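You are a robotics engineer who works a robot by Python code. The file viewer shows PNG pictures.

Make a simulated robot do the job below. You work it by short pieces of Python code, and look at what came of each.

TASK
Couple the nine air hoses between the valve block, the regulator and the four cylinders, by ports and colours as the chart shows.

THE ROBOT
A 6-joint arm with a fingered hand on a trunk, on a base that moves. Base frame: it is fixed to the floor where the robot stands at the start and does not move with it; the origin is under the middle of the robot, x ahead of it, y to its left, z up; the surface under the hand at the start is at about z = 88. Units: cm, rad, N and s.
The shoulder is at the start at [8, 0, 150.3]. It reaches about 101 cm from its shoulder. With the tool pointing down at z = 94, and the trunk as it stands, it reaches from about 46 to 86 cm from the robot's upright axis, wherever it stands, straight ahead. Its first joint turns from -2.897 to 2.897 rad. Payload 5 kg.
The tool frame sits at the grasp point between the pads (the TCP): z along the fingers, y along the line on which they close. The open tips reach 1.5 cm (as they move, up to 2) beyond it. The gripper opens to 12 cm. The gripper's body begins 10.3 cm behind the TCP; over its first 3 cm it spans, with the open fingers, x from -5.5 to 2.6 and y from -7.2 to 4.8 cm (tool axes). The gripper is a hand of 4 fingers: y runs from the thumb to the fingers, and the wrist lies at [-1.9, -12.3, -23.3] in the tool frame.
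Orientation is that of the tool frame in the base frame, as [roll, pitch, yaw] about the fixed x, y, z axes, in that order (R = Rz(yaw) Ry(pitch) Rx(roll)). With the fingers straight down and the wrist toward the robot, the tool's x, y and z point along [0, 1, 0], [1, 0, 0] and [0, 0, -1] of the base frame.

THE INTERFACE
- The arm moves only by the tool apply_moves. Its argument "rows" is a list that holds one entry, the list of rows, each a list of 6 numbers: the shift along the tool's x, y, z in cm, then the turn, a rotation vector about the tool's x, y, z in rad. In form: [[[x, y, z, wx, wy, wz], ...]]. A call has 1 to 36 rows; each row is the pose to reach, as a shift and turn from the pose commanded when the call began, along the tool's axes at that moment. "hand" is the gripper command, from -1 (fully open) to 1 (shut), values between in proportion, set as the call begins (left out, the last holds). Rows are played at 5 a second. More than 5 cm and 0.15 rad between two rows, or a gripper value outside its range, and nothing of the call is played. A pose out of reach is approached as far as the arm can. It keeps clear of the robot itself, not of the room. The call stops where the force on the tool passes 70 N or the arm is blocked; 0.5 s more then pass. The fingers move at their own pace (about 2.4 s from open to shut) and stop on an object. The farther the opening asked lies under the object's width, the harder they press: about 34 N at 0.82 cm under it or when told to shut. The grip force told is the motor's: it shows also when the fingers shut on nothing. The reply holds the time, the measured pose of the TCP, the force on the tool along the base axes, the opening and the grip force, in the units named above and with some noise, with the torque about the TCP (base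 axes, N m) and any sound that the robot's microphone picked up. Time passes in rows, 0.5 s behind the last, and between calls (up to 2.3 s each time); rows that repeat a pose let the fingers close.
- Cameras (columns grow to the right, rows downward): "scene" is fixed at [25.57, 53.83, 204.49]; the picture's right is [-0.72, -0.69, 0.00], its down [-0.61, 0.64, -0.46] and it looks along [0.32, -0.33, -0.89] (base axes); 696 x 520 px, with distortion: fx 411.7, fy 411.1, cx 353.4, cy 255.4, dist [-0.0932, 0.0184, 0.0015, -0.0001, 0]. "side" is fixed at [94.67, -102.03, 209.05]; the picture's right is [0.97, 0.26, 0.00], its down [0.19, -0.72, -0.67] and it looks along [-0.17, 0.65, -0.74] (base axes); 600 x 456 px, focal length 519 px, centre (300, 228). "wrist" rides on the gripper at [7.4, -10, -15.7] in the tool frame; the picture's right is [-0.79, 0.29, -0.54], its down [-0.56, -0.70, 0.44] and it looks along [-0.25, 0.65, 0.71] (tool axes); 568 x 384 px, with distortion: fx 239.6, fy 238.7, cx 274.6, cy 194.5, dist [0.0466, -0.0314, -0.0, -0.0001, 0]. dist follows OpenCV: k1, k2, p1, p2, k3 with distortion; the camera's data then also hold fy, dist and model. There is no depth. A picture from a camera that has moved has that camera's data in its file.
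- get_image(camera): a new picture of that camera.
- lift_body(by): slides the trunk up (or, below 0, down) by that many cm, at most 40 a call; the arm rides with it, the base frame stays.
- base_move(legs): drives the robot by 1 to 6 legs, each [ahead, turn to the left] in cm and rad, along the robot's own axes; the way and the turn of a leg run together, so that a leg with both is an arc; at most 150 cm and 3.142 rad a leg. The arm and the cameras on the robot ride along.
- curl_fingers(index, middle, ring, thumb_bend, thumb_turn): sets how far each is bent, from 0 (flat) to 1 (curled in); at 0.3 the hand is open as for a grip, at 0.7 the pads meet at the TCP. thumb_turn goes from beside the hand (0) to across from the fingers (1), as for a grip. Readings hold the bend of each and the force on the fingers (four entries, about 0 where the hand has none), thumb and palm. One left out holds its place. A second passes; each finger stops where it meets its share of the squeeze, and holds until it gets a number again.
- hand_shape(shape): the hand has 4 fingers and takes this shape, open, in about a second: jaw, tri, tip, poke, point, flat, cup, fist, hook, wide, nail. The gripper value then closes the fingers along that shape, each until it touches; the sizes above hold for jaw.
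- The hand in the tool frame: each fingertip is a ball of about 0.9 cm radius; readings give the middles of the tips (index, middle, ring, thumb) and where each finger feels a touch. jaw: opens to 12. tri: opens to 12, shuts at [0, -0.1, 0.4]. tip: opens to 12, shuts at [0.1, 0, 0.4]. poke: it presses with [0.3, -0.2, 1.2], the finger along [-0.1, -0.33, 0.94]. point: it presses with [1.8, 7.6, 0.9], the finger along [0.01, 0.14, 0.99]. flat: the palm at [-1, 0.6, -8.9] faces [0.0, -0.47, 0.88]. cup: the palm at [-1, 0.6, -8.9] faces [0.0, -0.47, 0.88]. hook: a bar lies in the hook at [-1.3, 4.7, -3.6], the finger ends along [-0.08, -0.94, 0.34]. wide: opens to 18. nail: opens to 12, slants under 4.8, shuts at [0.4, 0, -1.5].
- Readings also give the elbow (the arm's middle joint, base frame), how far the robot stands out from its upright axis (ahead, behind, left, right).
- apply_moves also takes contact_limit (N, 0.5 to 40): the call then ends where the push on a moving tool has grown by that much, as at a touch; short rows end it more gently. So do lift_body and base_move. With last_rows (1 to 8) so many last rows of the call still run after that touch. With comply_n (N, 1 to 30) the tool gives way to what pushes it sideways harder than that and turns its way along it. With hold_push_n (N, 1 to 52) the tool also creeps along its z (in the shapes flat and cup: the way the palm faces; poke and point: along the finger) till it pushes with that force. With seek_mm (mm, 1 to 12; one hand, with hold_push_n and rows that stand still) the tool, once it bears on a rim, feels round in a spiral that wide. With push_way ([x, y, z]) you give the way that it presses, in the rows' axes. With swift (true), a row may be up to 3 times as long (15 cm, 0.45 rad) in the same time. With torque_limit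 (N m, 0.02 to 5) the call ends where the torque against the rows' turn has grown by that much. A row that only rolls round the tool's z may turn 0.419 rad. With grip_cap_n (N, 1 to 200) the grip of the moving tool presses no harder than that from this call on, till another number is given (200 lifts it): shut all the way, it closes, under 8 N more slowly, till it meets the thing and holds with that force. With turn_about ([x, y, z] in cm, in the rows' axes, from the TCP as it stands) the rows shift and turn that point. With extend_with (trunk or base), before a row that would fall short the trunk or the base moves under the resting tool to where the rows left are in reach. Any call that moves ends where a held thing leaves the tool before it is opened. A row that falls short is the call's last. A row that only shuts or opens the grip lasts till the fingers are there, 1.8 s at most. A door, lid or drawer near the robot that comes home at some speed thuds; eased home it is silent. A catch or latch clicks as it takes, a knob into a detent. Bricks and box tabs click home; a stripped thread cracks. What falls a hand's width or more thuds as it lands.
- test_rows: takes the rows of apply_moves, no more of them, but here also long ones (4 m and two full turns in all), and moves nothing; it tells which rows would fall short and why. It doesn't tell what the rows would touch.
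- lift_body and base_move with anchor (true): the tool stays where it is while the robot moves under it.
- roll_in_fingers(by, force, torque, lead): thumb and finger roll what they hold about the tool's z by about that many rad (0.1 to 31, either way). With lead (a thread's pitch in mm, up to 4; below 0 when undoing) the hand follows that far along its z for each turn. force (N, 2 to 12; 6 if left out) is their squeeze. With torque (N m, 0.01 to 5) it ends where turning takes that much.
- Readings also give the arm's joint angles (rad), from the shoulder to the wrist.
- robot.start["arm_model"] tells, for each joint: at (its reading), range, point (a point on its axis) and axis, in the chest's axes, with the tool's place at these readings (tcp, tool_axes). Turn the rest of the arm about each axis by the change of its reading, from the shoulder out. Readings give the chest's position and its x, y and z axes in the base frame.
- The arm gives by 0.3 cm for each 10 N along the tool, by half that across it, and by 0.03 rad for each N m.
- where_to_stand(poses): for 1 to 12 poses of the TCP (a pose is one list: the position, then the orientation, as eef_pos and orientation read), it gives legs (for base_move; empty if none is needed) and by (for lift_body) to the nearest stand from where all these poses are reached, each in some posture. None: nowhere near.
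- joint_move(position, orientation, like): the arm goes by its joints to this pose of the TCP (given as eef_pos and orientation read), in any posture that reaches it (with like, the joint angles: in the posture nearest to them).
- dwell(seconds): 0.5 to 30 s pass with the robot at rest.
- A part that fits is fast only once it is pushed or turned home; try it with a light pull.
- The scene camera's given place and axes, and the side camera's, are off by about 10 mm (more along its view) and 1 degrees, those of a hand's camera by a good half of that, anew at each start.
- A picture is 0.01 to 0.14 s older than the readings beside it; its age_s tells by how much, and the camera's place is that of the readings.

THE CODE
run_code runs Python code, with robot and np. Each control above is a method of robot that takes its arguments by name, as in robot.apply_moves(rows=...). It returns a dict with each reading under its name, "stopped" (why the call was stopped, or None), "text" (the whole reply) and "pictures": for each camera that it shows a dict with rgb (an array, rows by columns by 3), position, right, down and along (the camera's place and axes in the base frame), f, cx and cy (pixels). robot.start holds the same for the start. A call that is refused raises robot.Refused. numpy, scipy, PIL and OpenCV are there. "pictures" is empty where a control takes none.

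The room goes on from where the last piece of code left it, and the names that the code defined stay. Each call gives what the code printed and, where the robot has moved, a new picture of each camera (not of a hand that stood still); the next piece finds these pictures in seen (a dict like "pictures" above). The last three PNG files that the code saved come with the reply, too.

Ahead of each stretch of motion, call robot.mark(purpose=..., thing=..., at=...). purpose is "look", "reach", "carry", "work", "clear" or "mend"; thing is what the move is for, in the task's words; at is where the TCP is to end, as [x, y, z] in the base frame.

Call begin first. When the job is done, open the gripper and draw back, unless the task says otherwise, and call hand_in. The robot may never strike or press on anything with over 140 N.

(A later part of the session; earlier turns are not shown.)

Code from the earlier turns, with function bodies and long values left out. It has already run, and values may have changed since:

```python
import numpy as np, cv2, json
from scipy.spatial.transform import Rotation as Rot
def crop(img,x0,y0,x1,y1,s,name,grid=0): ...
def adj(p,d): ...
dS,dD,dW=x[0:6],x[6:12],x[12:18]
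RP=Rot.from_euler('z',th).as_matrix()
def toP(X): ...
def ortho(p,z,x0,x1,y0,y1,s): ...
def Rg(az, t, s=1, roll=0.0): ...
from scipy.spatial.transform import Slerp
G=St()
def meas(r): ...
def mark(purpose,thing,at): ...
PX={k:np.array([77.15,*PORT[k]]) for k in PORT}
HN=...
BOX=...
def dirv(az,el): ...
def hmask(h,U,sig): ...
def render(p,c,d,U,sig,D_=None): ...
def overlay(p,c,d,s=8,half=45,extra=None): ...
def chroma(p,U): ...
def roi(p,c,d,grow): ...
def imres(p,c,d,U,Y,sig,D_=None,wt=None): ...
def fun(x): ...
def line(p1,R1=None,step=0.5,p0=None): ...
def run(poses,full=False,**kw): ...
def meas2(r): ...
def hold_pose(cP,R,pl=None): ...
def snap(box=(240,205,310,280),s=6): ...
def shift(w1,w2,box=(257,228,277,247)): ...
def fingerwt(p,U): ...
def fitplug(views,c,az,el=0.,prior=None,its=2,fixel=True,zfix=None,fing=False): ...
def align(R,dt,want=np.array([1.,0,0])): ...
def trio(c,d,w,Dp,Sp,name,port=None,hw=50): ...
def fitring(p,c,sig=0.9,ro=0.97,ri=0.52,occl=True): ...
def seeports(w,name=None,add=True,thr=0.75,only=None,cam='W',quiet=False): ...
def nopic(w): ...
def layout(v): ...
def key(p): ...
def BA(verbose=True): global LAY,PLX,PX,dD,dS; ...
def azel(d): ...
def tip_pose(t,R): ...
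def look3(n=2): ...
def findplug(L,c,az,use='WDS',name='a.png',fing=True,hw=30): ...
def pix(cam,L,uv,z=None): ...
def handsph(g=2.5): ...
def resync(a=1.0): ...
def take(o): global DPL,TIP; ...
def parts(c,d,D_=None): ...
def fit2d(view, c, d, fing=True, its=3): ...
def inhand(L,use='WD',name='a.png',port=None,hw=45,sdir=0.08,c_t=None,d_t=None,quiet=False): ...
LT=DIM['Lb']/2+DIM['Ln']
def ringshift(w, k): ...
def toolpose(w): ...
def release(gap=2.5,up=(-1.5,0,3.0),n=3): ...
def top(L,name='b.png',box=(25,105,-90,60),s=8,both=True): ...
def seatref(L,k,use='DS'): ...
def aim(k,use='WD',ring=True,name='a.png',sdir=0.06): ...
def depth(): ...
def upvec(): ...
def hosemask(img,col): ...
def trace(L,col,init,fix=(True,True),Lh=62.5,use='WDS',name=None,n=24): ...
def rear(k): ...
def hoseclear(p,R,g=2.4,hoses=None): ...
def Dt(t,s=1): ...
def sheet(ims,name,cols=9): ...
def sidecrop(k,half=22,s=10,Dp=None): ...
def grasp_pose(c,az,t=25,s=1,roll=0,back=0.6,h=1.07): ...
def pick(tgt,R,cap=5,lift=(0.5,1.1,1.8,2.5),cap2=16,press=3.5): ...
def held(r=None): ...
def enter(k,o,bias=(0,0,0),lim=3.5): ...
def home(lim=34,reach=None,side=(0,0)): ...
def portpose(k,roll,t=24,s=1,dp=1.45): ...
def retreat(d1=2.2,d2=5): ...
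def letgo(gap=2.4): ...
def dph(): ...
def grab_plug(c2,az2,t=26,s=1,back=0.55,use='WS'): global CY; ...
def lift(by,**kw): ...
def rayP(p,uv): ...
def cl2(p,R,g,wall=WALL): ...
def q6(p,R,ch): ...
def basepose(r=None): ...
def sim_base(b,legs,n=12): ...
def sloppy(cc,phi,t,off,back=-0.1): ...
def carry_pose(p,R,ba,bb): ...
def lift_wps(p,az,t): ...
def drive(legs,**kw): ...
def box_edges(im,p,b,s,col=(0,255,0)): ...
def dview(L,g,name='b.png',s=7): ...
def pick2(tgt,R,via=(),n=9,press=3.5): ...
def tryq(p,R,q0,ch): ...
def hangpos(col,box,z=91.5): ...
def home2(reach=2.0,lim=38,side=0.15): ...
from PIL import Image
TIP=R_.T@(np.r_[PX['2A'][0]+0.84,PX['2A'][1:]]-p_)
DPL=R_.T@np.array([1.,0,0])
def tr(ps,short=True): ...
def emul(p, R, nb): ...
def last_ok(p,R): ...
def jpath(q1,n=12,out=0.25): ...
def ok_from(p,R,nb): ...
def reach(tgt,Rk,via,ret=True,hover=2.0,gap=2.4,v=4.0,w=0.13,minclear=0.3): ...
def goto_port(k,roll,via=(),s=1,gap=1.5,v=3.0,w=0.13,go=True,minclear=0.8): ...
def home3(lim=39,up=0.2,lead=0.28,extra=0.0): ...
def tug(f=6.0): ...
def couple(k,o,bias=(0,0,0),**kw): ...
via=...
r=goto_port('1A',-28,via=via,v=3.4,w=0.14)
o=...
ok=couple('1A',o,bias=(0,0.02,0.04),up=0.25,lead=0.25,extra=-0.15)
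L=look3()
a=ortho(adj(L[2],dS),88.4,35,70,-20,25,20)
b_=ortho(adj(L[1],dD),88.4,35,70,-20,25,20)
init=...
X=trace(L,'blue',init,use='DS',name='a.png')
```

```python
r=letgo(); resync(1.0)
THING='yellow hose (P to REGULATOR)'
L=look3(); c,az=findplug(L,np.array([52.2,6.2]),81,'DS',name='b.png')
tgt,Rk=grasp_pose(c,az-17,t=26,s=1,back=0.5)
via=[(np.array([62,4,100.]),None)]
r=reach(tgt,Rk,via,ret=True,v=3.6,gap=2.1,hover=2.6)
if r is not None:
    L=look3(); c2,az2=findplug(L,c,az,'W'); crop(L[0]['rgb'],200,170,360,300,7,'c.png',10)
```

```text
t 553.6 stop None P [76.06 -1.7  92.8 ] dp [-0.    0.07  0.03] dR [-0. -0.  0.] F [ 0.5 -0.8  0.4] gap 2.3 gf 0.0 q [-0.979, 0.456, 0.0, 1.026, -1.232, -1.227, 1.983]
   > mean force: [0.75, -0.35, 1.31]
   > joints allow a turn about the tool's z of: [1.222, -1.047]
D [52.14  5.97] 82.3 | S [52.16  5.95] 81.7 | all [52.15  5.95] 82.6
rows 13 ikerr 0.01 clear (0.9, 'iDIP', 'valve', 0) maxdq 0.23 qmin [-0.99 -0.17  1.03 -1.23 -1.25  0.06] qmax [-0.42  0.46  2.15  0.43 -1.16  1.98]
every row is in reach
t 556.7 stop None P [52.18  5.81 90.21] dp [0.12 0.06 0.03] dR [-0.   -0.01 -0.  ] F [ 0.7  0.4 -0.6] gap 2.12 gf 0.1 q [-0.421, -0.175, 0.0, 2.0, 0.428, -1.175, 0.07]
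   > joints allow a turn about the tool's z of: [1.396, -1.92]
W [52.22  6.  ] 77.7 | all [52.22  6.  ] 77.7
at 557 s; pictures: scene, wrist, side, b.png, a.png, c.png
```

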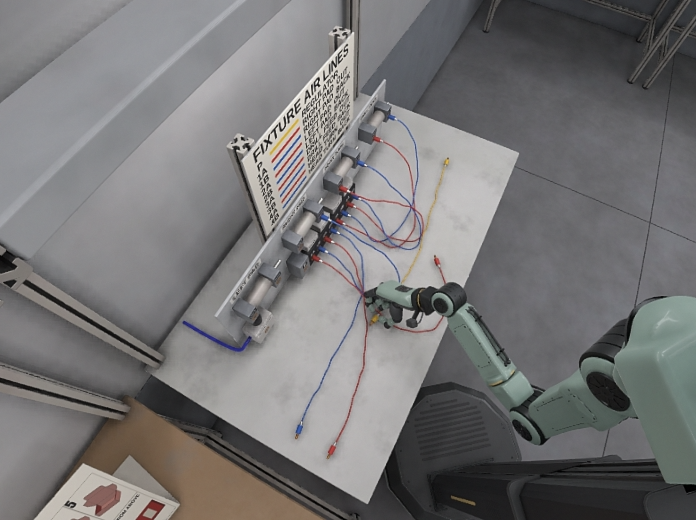

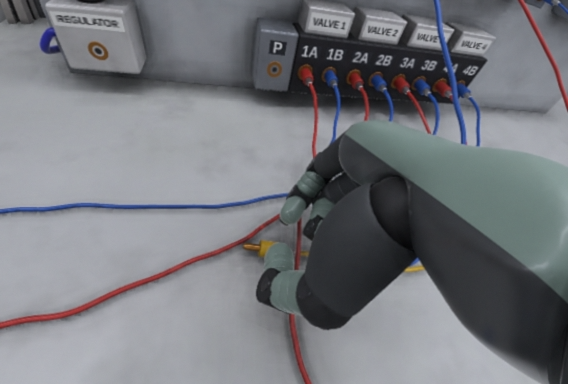

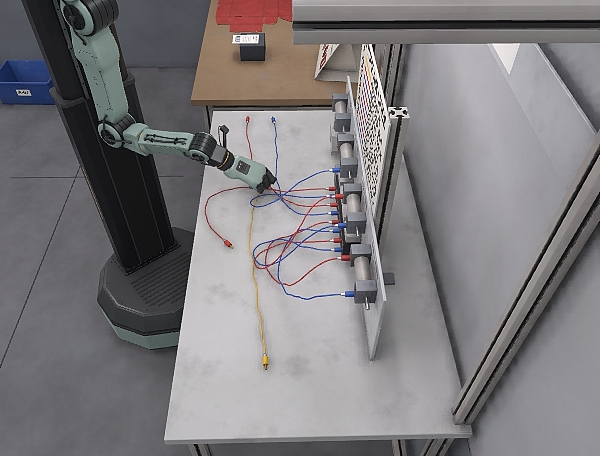

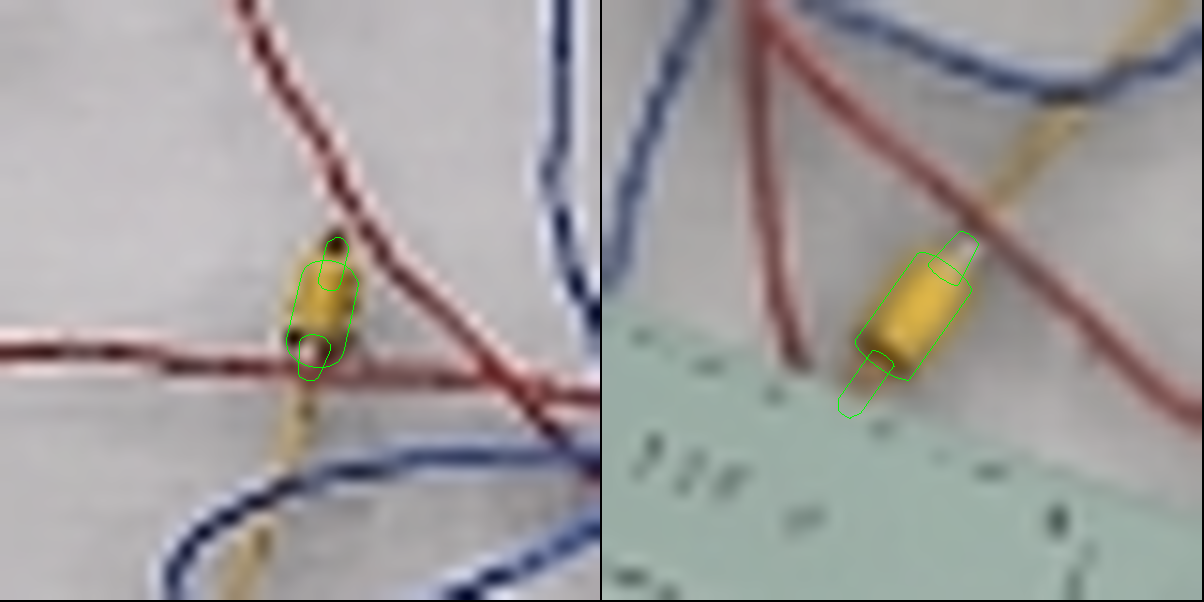

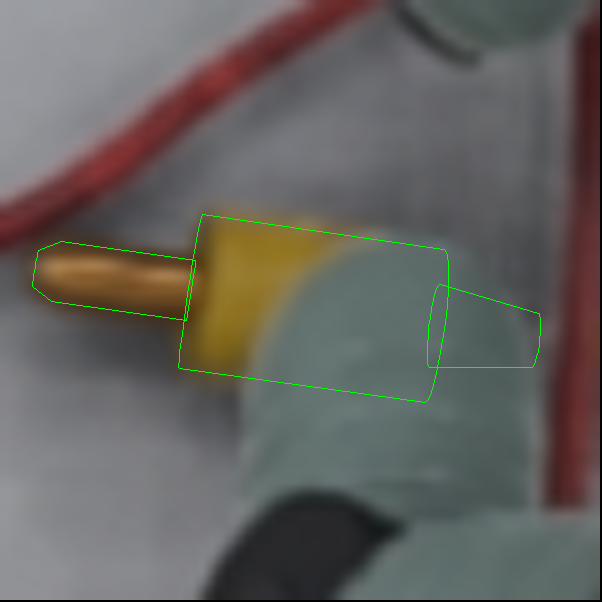

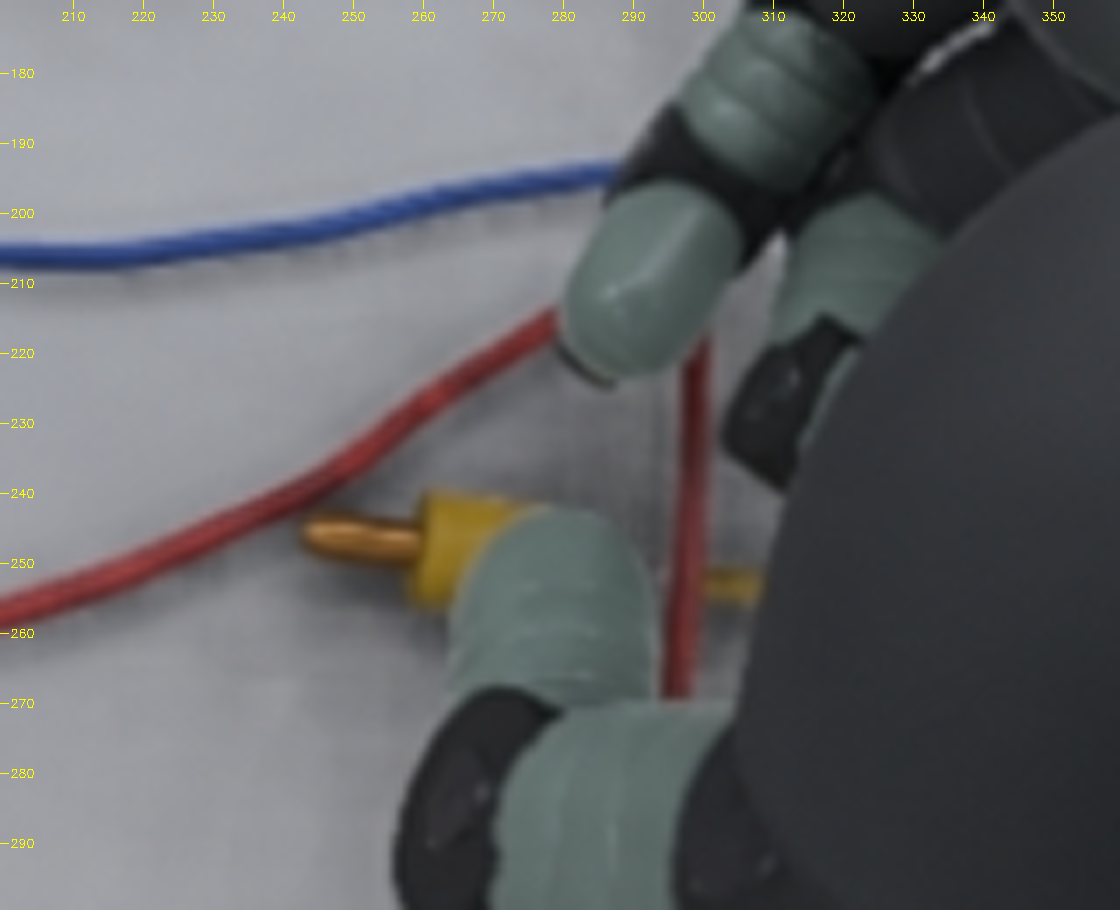

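```python
cc=c2-0.5*dirv(np.radians(79),0)
L,o=grab_plug(cc,68,use='WS',back=0.0)
crop(L[0]['rgb'],200,170,360,300,7,'c.png',10)
```

```text
t 557.9 stop None P [52.16  5.74 87.8 ] dp [ 0.03  0.02 -0.03] dR [ 0.   -0.   -0.01] F [-0.3 -0.3  0.7] gap 2.12 gf 0.0 q [-0.407, -0.164, 0.0, 1.922, 0.476, -1.138, -0.017]
   > joints allow a turn about the tool's z of: [1.571, -1.92]
t 559.1 stop None P [52.23  5.82 87.46] dp [0. 0. 0.] dR [0. 0. 0.] F [-0.2  0.1  4.7] gap 2.15 gf 0.2 q [-0.407, -0.164, 0.0, 1.911, 0.478, -1.129, -0.021]
   > mean force: [-0.49, -0.22, 2.65]
   > touch: [-, -, -, [-0.23, -1.92, -0.75]]
   > joints allow a turn about the tool's z of: [1.571, -1.92]
   tips [53.97  4.79 88.97 50.11  6.14 89.08]
t 560.9 stop None P [52.14  5.75 87.46] dp [0. 0. 0.] dR [0. 0. 0.] F [-0.7 -0.1  3.1] gap 0.9 gf 5.0 q [-0.405, -0.164, 0.0, 1.909, 0.478, -1.127, -0.023]
   > mean force: [0.26, -0.09, 2.88]
   > touch: [[0.39, 0.5, -1.4], -, -, [0.2, -1.18, -1.14]]
   > joints allow a turn about the tool's z of: [1.571, -2.094]
t 562.0 stop None P [52.22  5.84 89.82] dp [ 0.08  0.09 -0.14] dR [-0.   -0.01 -0.01] F [-0.3  0.7 -0.9] gap 0.72 gf 6.8 q [-0.408, -0.159, 0.0, 1.976, 0.463, -1.189, 0.014]
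   > touch: [[0.32, 0.5, -1.44], -, -, [0.4, -0.93, -1.46]]
   > joints allow a turn about the tool's z of: [1.571, -1.92]
   finger forces [6.8, 0.0, 0.0, 0.0, 6.8, 0.1] tips [0.53, 1.06, -1.43] [0.25, -1.54, -1.65]
WS az,el [73.3 -2.2] tip [52.78  8.34 90.93] tool c [ 0.63 -0.18 -1.05] res 1.2 
TIP [ 2.77 -0.42  0.1 ] DPL [ 0.88 -0.1   0.47] t 28.3
at 562 s; pictures: scene, wrist, side, a.png, c.png
```

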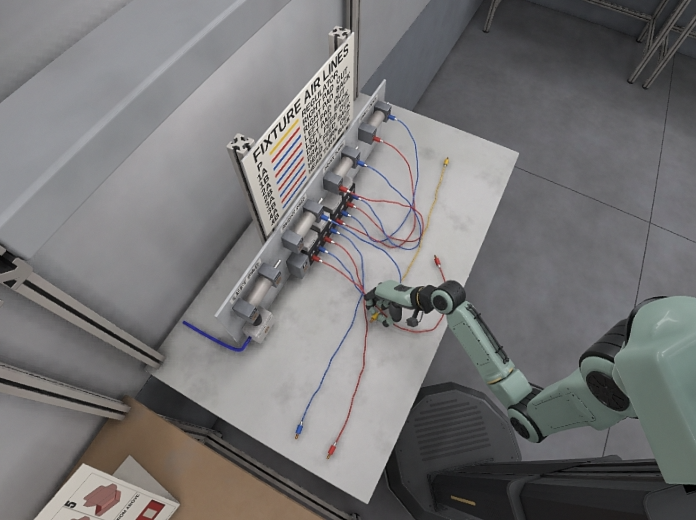

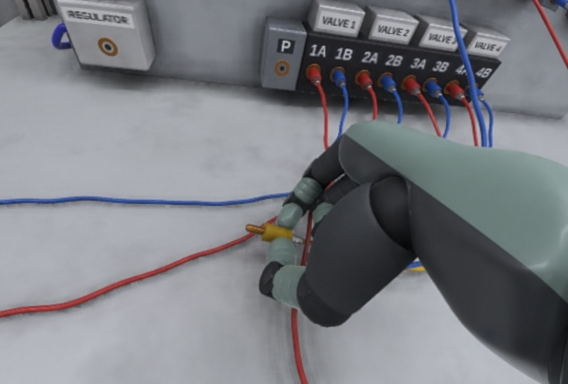

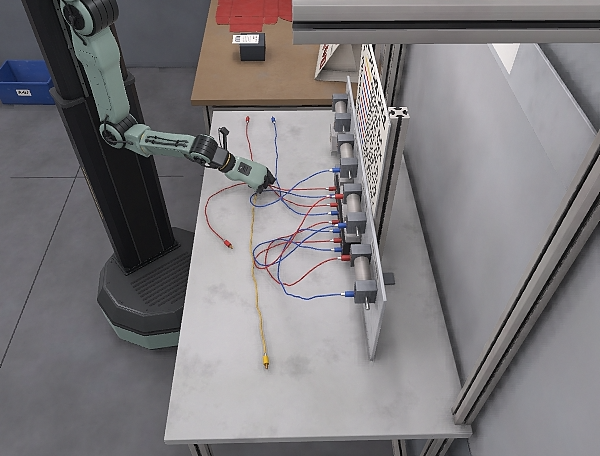

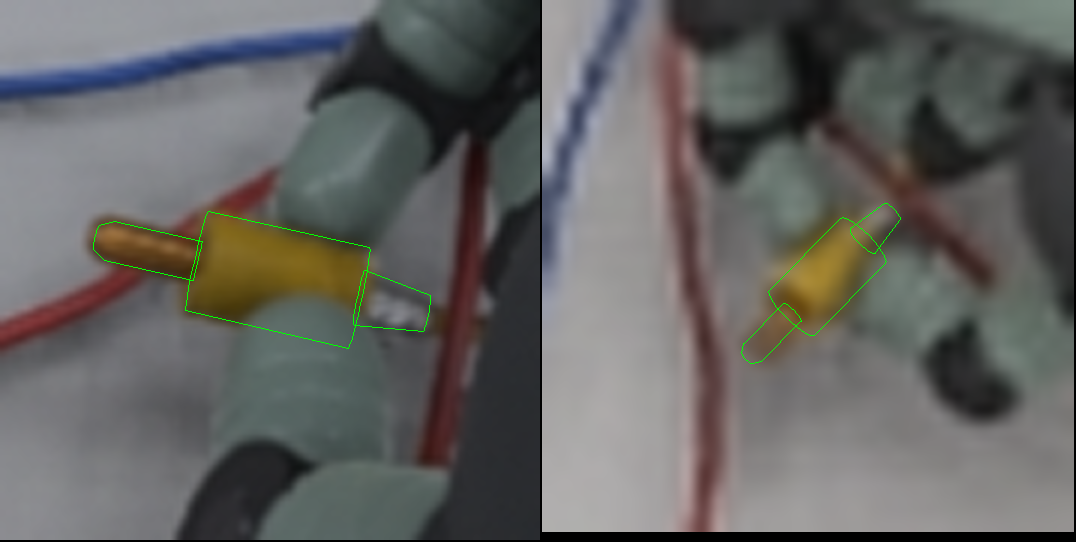

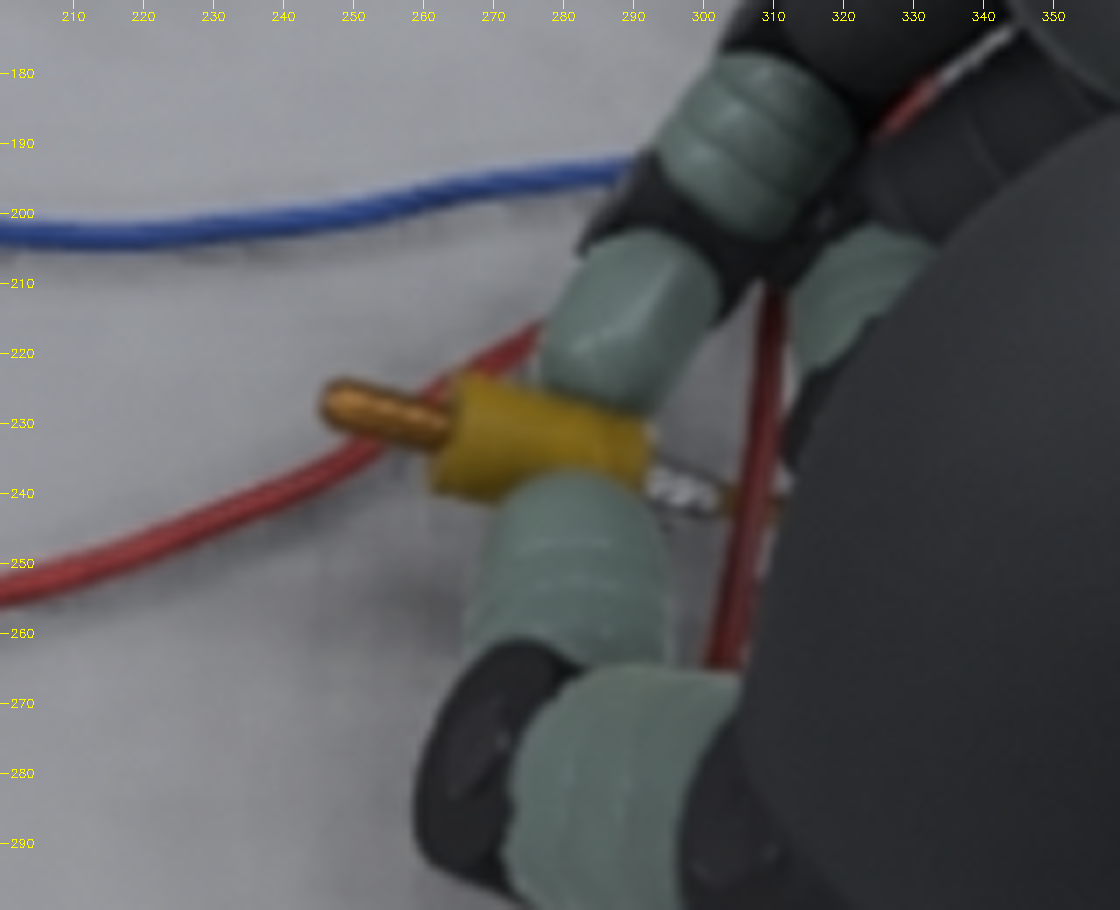

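```python
t_=np.degrees(np.arctan2(DPL[2],abs(DPL[0])))
via=[(np.array([54.5,11,92.]),Rg(60,t_+2,1,-2)),(np.array([61.5,10,94.5]),Rg(22,t_+3,1,-14)),(np.array([66,4.5,94.]),Rg(2,t_+1,1,-24))]
r=goto_port('P',-26,via=via,v=2.4,w=0.13)
if r is not None:
    print(held()); L,o=aim('P'); top(L,'b.png')
```

```text
rows 17 ikerr 0.02 clear (2.7, 'tIP', 'table', 0) maxdq 0.24 qmin [-1.11 -0.22  1.09 -1.22 -1.4   0.01] qmax [-0.41  0.41  2.07  0.46 -0.95  2.09]
final clearance (0.5, 'tIP', 'valve')
rows 1 ikerr 0.01 clear (0.0, 'tIP', 'valve', 0) maxdq 0.21 qmin [-1.07  0.41  0.88 -1.23 -1.38  2.09] qmax [-1.06  0.54  1.09 -1.22 -1.34  2.17]
every row is in reach
t 566.0 stop None P [73.09  2.34 92.38] dp [ 0.02  0.02 -0.12] dR [-0.  0. -0.] F [-0.4 -0.9  0.9] gap 0.49 gf 7.8 q [-1.068, 0.415, 0.0, 1.086, -1.216, -1.377, 2.093]
   > touch: [[0.38, 0.51, -1.38], -, -, [0.31, -0.9, -1.28]]
   > joints allow a turn about the tool's z of: [1.222, -1.222]
True
ring P shift [-0.02 -0.03  0.04] [32.69  0.83  1.  ]
W az,el [-0.9  1.2] tip [75.85  2.92 93.52] tool c [ 0.77 -0.17 -1.01] res 0.5 ('tip-port', array([-1.24, -0.09, -0.  ]))
WD az,el [2.6 3.4] tip [75.85  3.25 93.73] tool c [ 0.86 -0.28 -1.17] res 1.3 ('tip-port', array([-1.24,  0.23,  0.21]))
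at 566 s; pictures: scene, wrist, side, a.png, b.png
```

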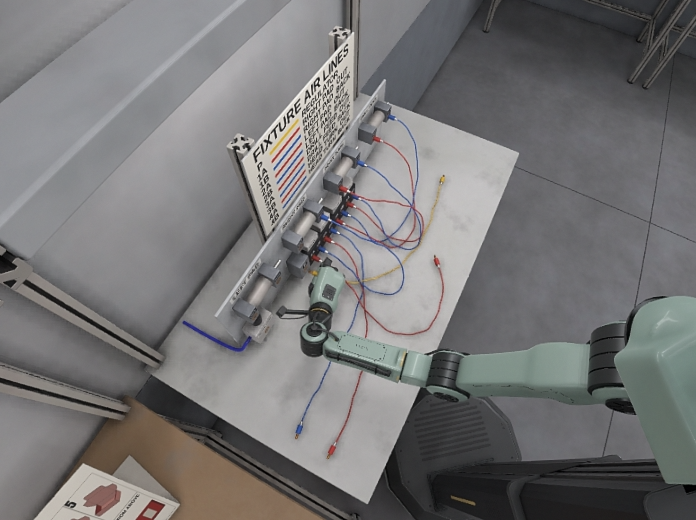

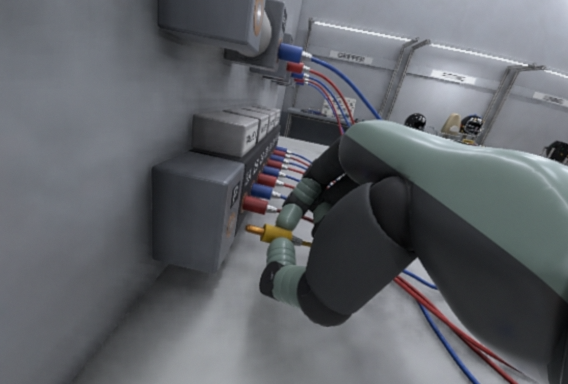

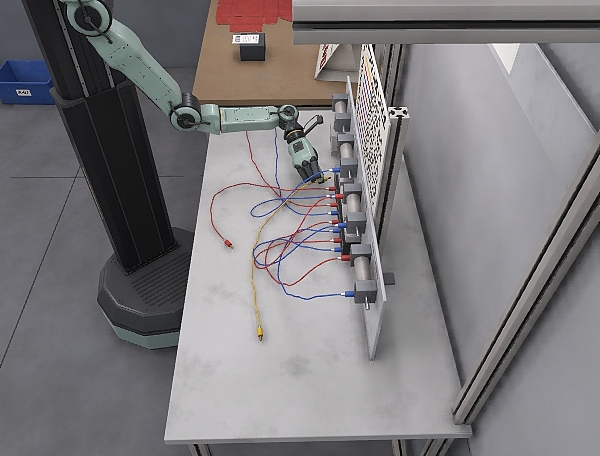

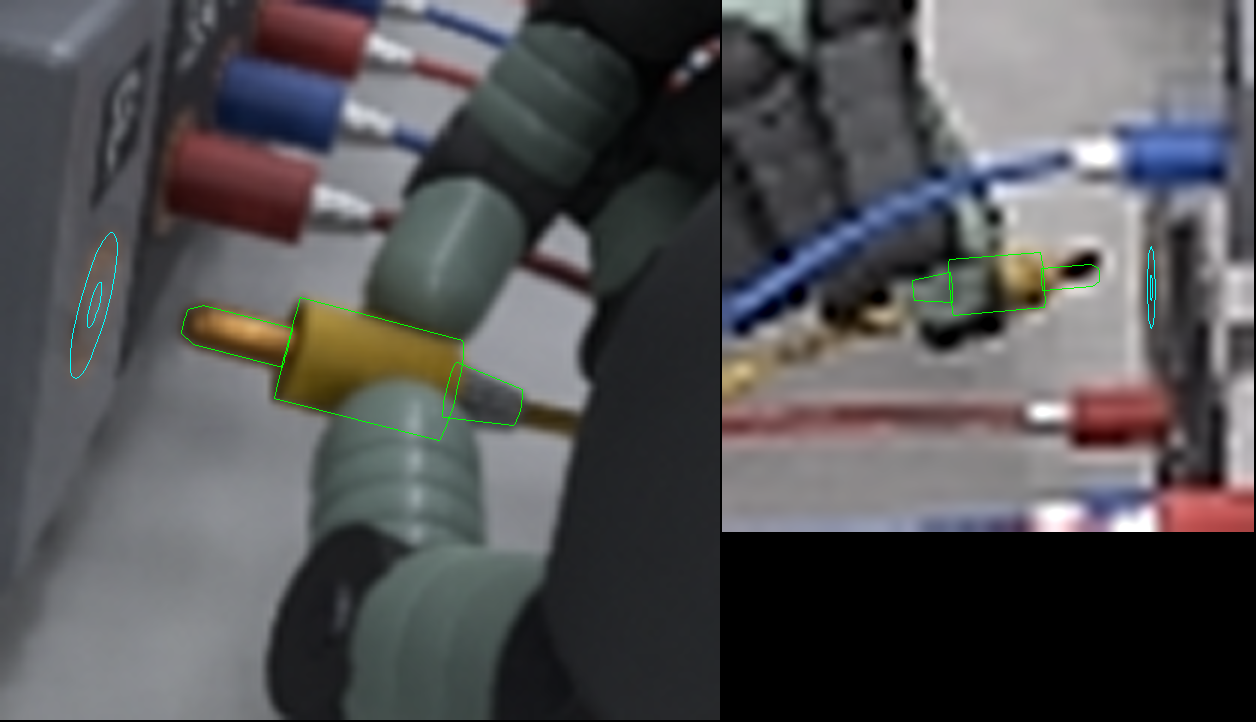

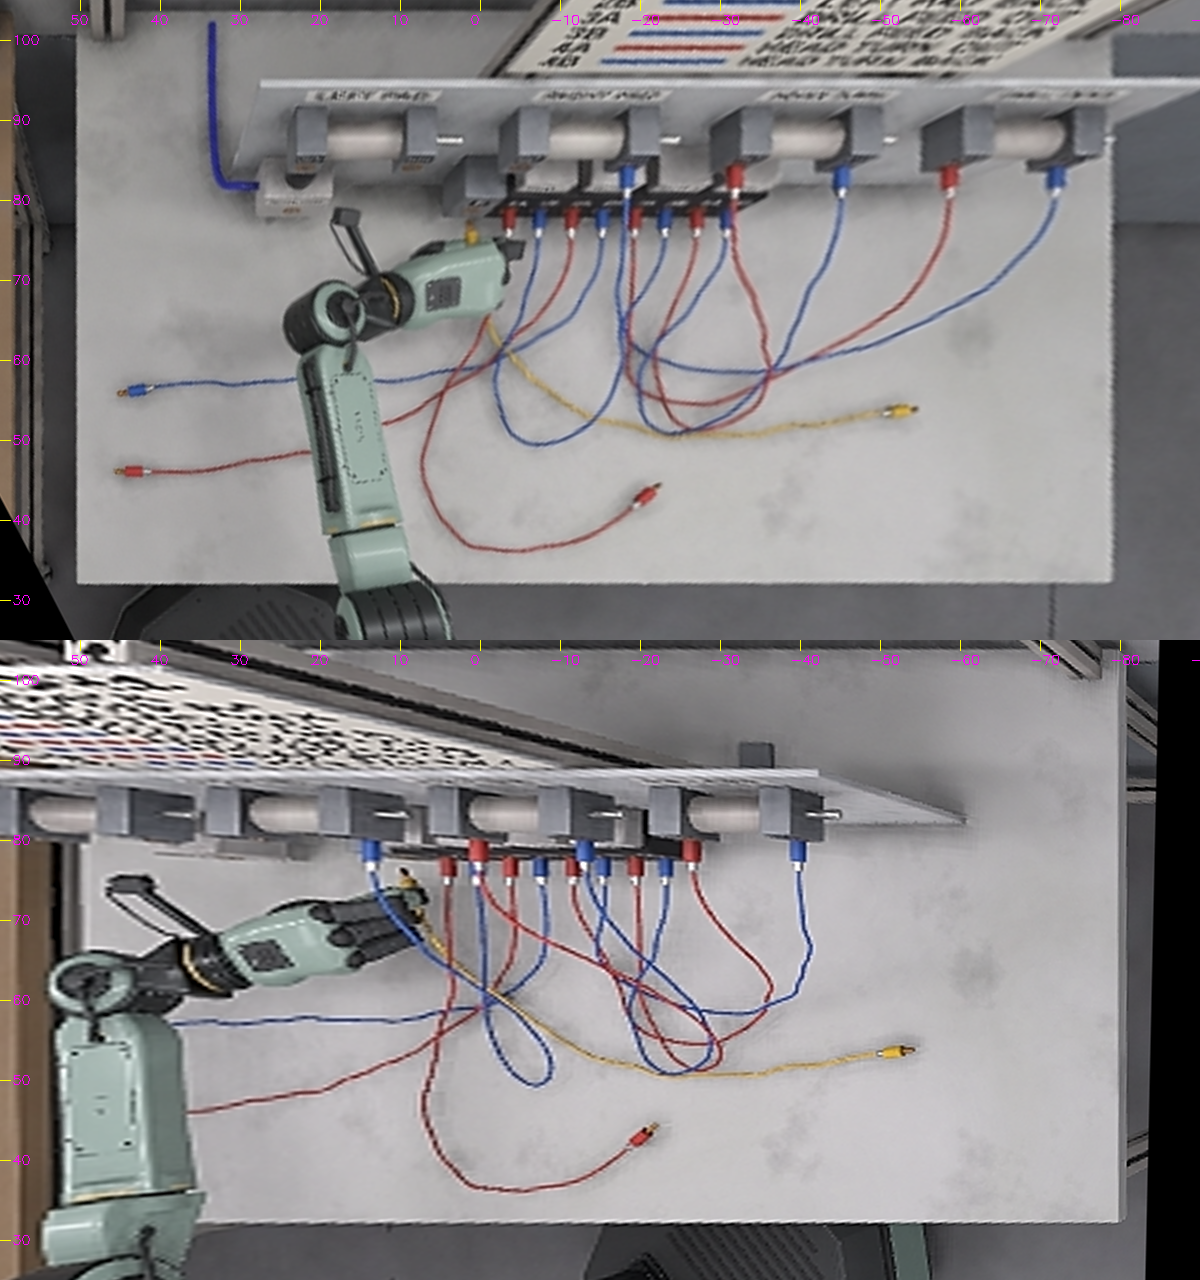

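```python
L=(ringshift(look3(4)[0],'P'),)+look3(4)[1:]
for u_ in ('WD','WS','WDS'):
    o=inhand(L,u_,'a.png',PX['P'],hw=60,sdir=0.25)
```

```text
ring P shift [-0.01 -0.03  0.03] [33.8   0.83  1.  ]
WD az,el [9.  7.4] tip [75.8   3.44 93.85] tool c [ 0.82 -0.24 -1.1 ] res 0.6 ('tip-port', array([-1.28,  0.42,  0.32]))
WS az,el [7.3 6.3] tip [75.82  3.33 93.78] tool c [ 0.81 -0.22 -1.07] res 0.5 ('tip-port', array([-1.27,  0.31,  0.25]))
WDS az,el [8.7 7.2] tip [75.81  3.42 93.83] tool c [ 0.82 -0.23 -1.09] res 0.6 ('tip-port', array([-1.28,  0.4 ,  0.31]))
at 566 s; pictures: a.png
```

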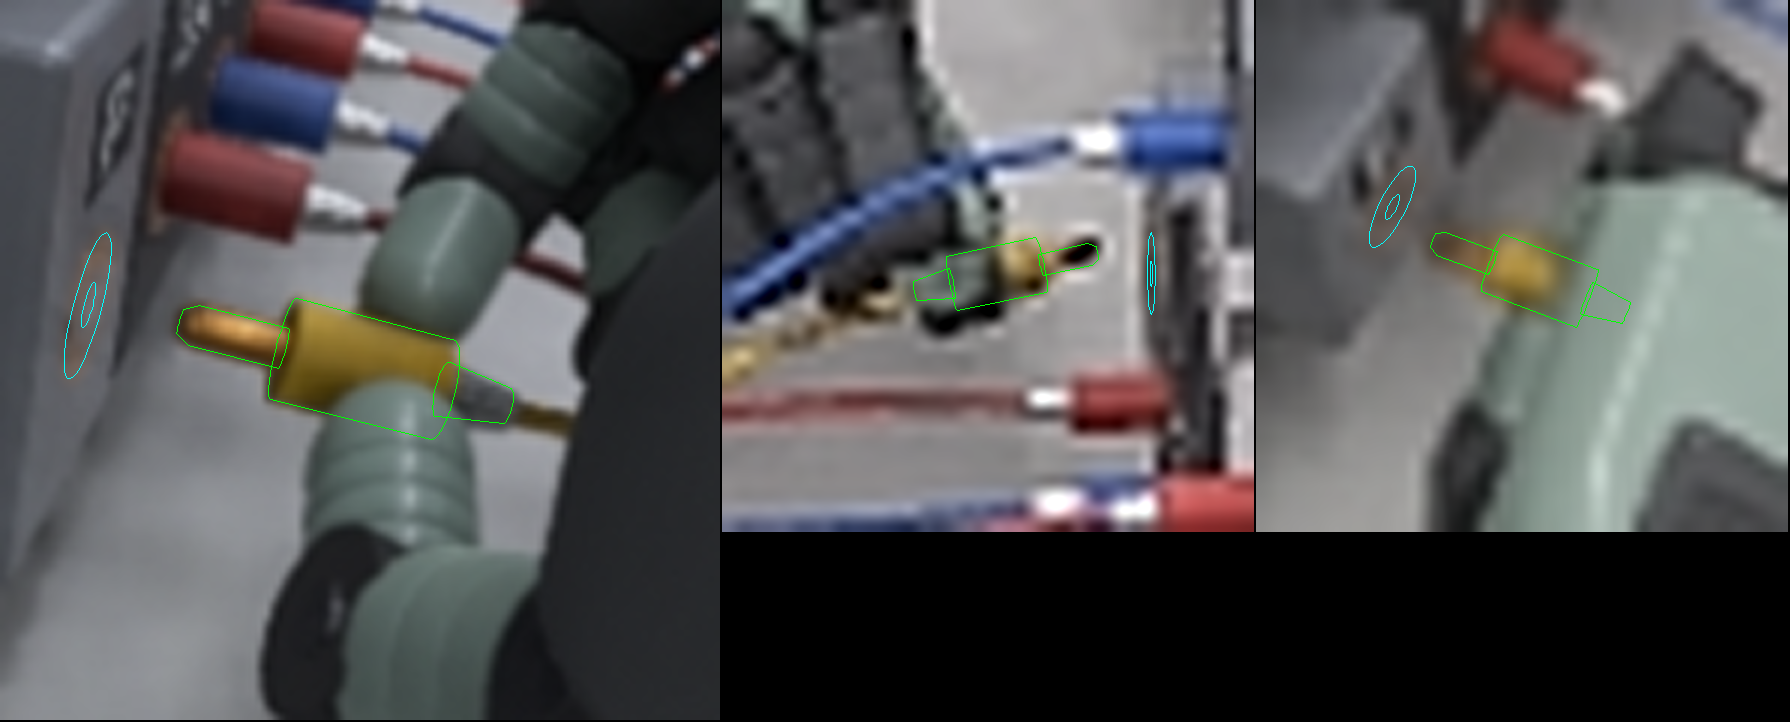

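```python
take(o); Rfull=align(G.R,DPL); sl=Slerp([0,1],Rot.from_matrix([G.R,Rfull]))
Ct=TIP-(LT+0.45)*DPL; print('pinch point',Ct)
for f in (0,0.25,0.5,0.75,1):
    R_=sl(f).as_matrix(); p_=PX['P']+[1.36+0.55-(LT+0.45),0,0]-R_@Ct
    H=handsph(1.0); C=H[:,:3]@R_.T+p_; out=[]
    for k,b_ in BOX.items():
        lo=np.array(b_[0::2]);hi=np.array(b_[1::2]); d=np.linalg.norm(np.maximum(np.maximum(lo-C,C-hi),0),axis=1)-H[:,3]
        for i in np.argsort(d)[:3]: out.append((round(float(d[i]),1),HN[i],k))
    print(f,'cam',C[-2].round(1),sorted(out)[:7])
print(BOX)
```

```text
TIP [ 3.11 -0.66 -0.36] DPL [ 0.94 -0.18  0.3 ] t 17.7
pinch point [ 0.4  -0.16 -1.23]
0 cam [ 76.4  19.7 103.9] [(0.1, 'ttip', 'valve'), (0.2, 'tIP', 'valve'), (0.3, 'itip', 'valve'), (1.3, 'cam', 'reg'), (1.7, 'cam', 'cylLP'), (1.8, 'iPIP', 'valves'), (2.0, 'iDIP', 'valves')]
0.25 cam [ 77.3  19.6 103.9] [(0.1, 'ttip', 'valve'), (0.2, 'tIP', 'valve'), (0.3, 'itip', 'valve'), (1.1, 'cam', 'reg'), (1.5, 'cam', 'cylLP'), (1.8, 'iPIP', 'valves'), (2.0, 'iDIP', 'valves')]
0.5 cam [ 78.3  19.6 103.9] [(0.0, 'ttip', 'valve'), (0.1, 'tIP', 'valve'), (0.3, 'itip', 'valve'), (1.1, 'cam', 'reg'), (1.5, 'cam', 'cylLP'), (1.7, 'iPIP', 'valves'), (2.0, 'iDIP', 'valves')]
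0.75 cam [ 79.2  19.5 103.8] [(0.0, 'tIP', 'valve'), (0.0, 'ttip', 'valve'), (0.4, 'itip', 'valve'), (1.0, 'cam', 'reg'), (1.2, 'cam', 'panel'), (1.6, 'cam', 'cylLP'), (1.7, 'iPIP', 'valves')]
1 cam [ 80.2  19.4 103.7] [(-0.0, 'tIP', 'valve'), (-0.0, 'ttip', 'valve'), (0.2, 'cam', 'panel'), (0.4, 'itip', 'valve'), (0.9, 'cam', 'reg'), (1.2, 'wrist', 'capLPo'), (1.7, 'cam', 'cylLP')]
{'table': (32.4, 103.4, -79.5, 50, 84, 88.07), 'panel': (82.2, 83, -60.6, 31, 88, 114.8), 'chart': (82.3, 87, -37.6, 9, 88, 146), 'valve': (77.08, 82.3, -29.5, 5.5, 90.8, 98.0), 'reg': (77.15, 82.3, 20, 28.5, 90, 101), 'wall': (104.8, 110, -400, 200, 0, 250), 'postR': (100.1, 104, -77.7, -73.5, 88, 190), 'postL': (100, 104, 44, 48.5, 88, 220), 'supply': (81, 104, 28, 34.5, 88, 94.5), 'cylLP': (77.5, 82.3, np.float64(9.516857915203094), np.float64(25.481267928219985), 107.2, 111.6), 'cylRP': (77.5, 82.3, np.float64(-12.936391574627184), np.float64(3.0280184383897115), 107.2, 111.6), 'cylHT': (77.5, 82.3, np.float64(-35.38964106445745), np.float64(-19.425231051440562), 107.2, 111.6), 'cylDF': (77.5, 82.3, np.float64(-57.84289055428773), np.float64(-41.87848054127084), 107.2, 111.6), 'capLPo': (77.08, 82.3, np.float64(23.931267928219984), np.float64(27.031267928219986), 105.7, 110.75), 'capLPb': (77.08, 82.3, np.float64(12.766857915203092), np.float64(15.866857915203093), 105.7, 110.75), 'capRPo': (77.08, 82.3, np.float64(1.4780184383897115), np.float64(4.578018438389711), 105.7, 110.75), 'capRPb': (77.08, 82.3, np.float64(-9.686391574627184), np.float64(-6.586391574627183), 105.7, 110.75), 'capHTo': (77.08, 82.3, np.float64(-20.975231051440563), np.float64(-17.87523105144056), 105.7, 110.75), 'capHTb': (77.08, 82.3, np.float64(-32.13964106445745), np.float64(-29.039641064457452), 105.7, 110.75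), 'capDFo': (77.08, 82.3, np.float64(-43.42848054127084), np.float64(-40.32848054127084), 105.7, 110.75), 'capDFb': (77.08, 82.3, np.float64(-54.59289055428773), np.float64(-51.49289055428773), 105.7, 110.75), 'valves': (77.6, 82.3, -29, 0, 98, 101), 'beam': (59, 104, -78, -73, 183, 189)}
at 566 s; pictures: none, as the robot has not moved
```

```python
def enter2(k,o,f=0.35,bias=(0,0,0),lim=3.5,cap=12):
    take(o); port=PX[k]+np.array(bias); Rin=Slerp([0,1],Rot.from_matrix([G.R,align(G.R,DPL)]))(f).as_matrix(); G.e0=toP(G.last['eef_pos']); G.gap=port[0]-o[2][0]; G.tip0=G.e0+RP.T@Rot.from_euler('xyz',G.last['orientation']).as_matrix()@TIP
    mark('work',f'{THING} into {k}',port-[1,0,0])
    a=tip_pose(port-[0.25,0,0],Rin); n=max(int(np.ceil(np.linalg.norm(a-G.p)/0.4)),2); sl=Slerp([0,1],Rot.from_matrix([G.R,Rin])); ps=[]
    for i in range(1,n+1):
        f_=i/n; g=min(1,f_*1.5); t0=o[2]; t=np.r_[t0[0]+f_*(port[0]-0.25-t0[0]),t0[1:]+g*(port[1:]-t0[1:])]; R=sl(g).as_matrix(); ps.append((tip_pose(t,R),R))
    d=Rin@DPL; d=d/d[0]
    ps+=[(tip_pose(port+[-0.25+0.12*i,0,0]+np.r_[0,d[1:]]*max(0,0.12*i-0.3),Rin),Rin) for i in range(1,8)]
    r=run(ps,hand=1.0,grip_cap_n=cap,contact_limit=lim); print('   finger forces',r['finger forces']); return depth()
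dp=enter2('P',o,bias=(0,0.0,0.03))
w_,a=snap((235,195,325,275),8); sheet([a,sidecrop('P')],'tmp.png')
```

```text
TIP [ 3.11 -0.66 -0.36] DPL [ 0.94 -0.18  0.3 ] t 17.7
t 568.8 stop stopped in row 10: the force on the tool changed by as much as was asked; the commanded pose now lies on the row's line, as far along as the tool got P [74.49  1.97 92.25] dp [ 0.   -0.04 -0.  ] dR [0.01 0.   0.01] F [-2.   0.8 -0.9] gap 0.58 gf 8.8 q [-1.063, 0.511, 0.0, 0.937, -1.204, -1.412, 2.112]
   > touch: [[0.31, 0.51, -1.39], -, -, [0.41, -0.94, -1.37]]
   > joints allow a turn about the tool's z of: [1.047, -1.396]
   > stopped in row 10: the force on the tool changed by as much as was asked; the commanded pose now lies on the row's line, as far along as the tool got
   finger forces [7.2, 0.0, 0.0, 0.0, 7.4, 0.1]
   depth 0.24
at 569 s; pictures: scene, wrist, side, tmp.png
```

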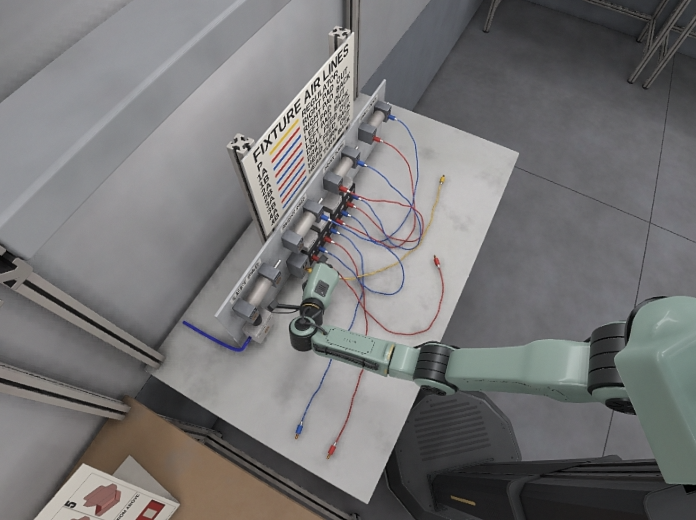

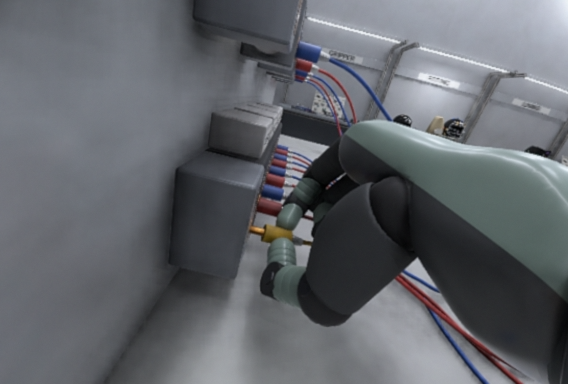

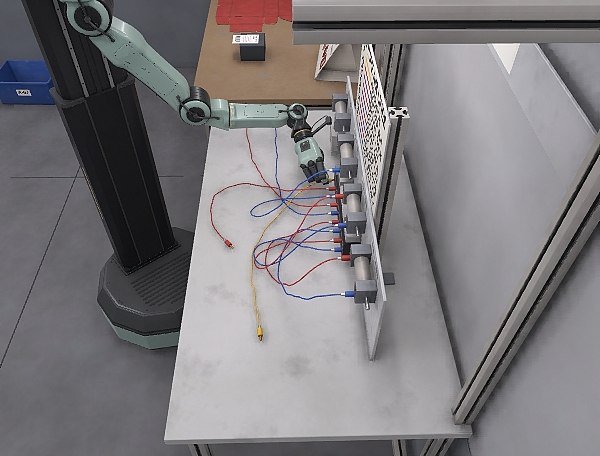

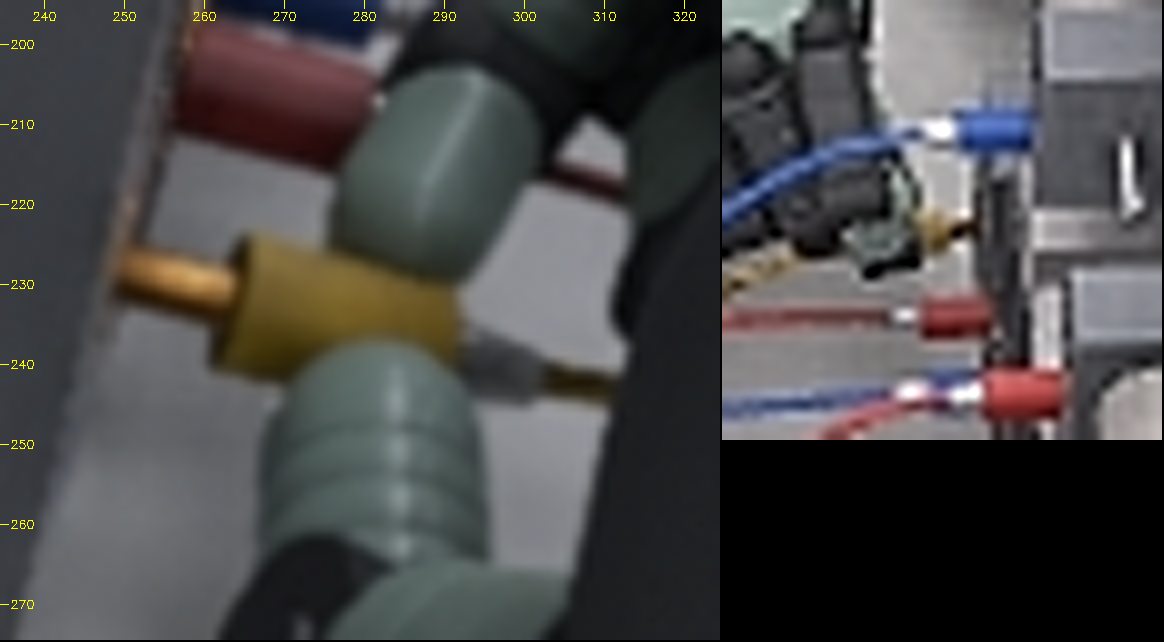

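```python
p_,R_=meas(G.last); off=(PX['P']-(p_+R_@Ct)); off[0]=0; print(off)
ps=[(G.p+[0.09*i,0,0]+off*min(1,i/6),G.R) for i in range(1,10)]
r=run(ps,hand=1.0,grip_cap_n=14,contact_limit=12); depth(); print(r['finger forces'])
p_,R_=meas(G.last); print(PX['P']-(p_+R_@Ct))
w_,a=snap((235,195,325,275),8); sheet([a,sidecrop('P')],'tmp.png')
```

```text
[0.   0.33 0.2 ]
t 570.7 stop None P [75.05  2.36 92.41] dp [-0.25  0.02 -0.04] dR [0.01 0.   0.  ] F [-8.  -0.9 -0.2] gap 0.55 gf 13.4 q [-1.066, 0.538, 0.0, 0.899, -1.204, -1.414, 2.124]
   > touch: [[0.4, 0.52, -1.25], -, -, [0.22, -0.9, -1.18]]
   > joints allow a turn about the tool's z of: [0.873, -1.396]
   depth 0.79
[12.0, 0.1, 0.0, 0.0, 11.7, 0.0]
[ 2.17 -0.06  0.04]
at 571 s; pictures: scene, wrist, side, tmp.png
```

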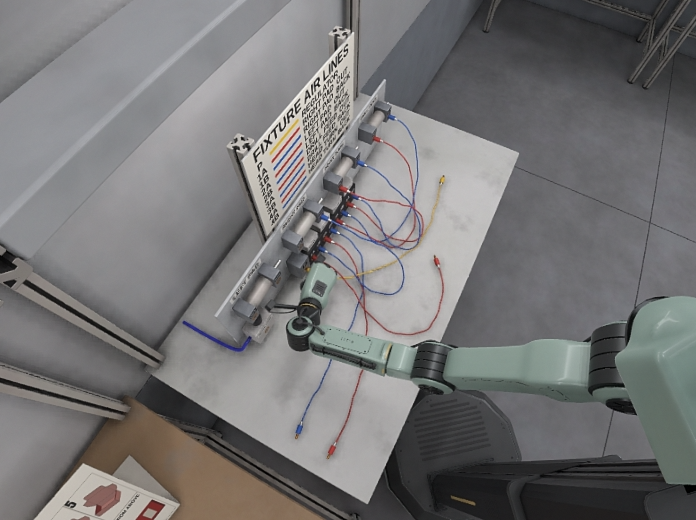

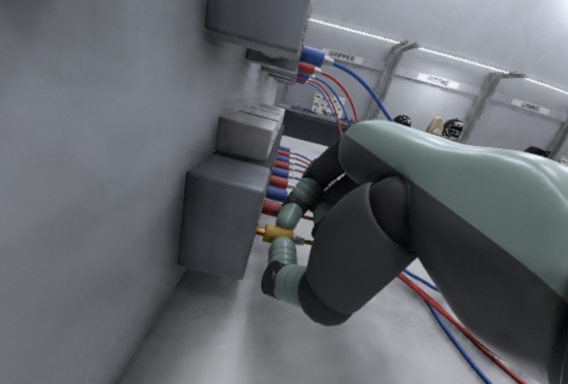

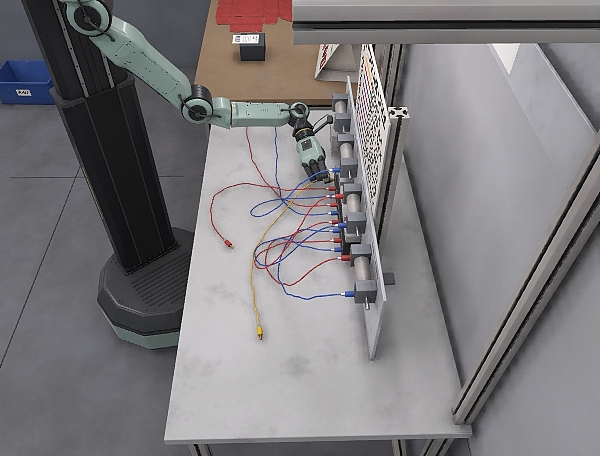

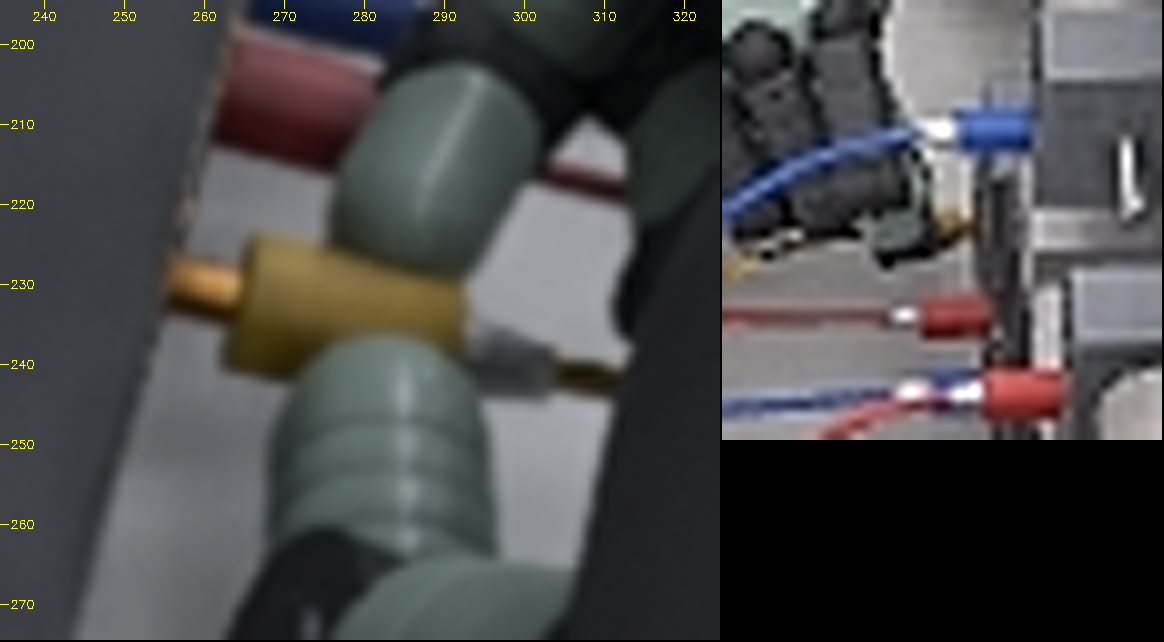

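```python
DPL=G.R.T@np.array([1.,0,0])
ok=home3(up=0.15,lead=0.2,extra=-0.3); print('SNAP',ok)
if ok and held(): print('pull',tug())
w_,a=snap((235,195,325,275),8); sheet([a,sidecrop('P')],'tmp.png')
```

```text
depth 0.79
t 573.1 stop None P [76.18  2.51 92.48] dp [-1.16 -0.08 -0.01] dR [ 0.  0. -0.] F [-29.    0.    2.3] gap 0.42 gf 34.3 q [-1.066, 0.602, 0.0, 0.778, -1.215, -1.401, 2.175]
   > touch: [[0.31, 0.46, -1.02], -, -, [0.1, -0.8, -1.21]]
   > joints allow a turn about the tool's z of: [0.349, -1.396]
   > heard: snap
   depth 1.93
   finger forces [37.7, 0.0, 0.1, 0.0, 33.0, 0.0] [0.53, 1.06, -1.43] [-0.22, -1.37, -1.82] side up,y 2.1 4.6
SNAP True
t 573.9 stop None P [75.82  2.58 92.49] dp [ 0.43 -0.   -0.05] dR [0.01 0.   0.01] F [ 9.3 -3.3 -1.6] gap 0.28 gf 34.1 q [-1.07, 0.555, 0.0, 0.876, -1.204, -1.414, 2.131]
   > touch: [[0.4, 0.47, -1.1], -, -, [0.28, -0.84, -1.17]]
   > joints allow a turn about the tool's z of: [0.873, -4.712]
   depth 1.57
pull 9.338427877408142
at 574 s; pictures: scene, wrist, side, tmp.png
```

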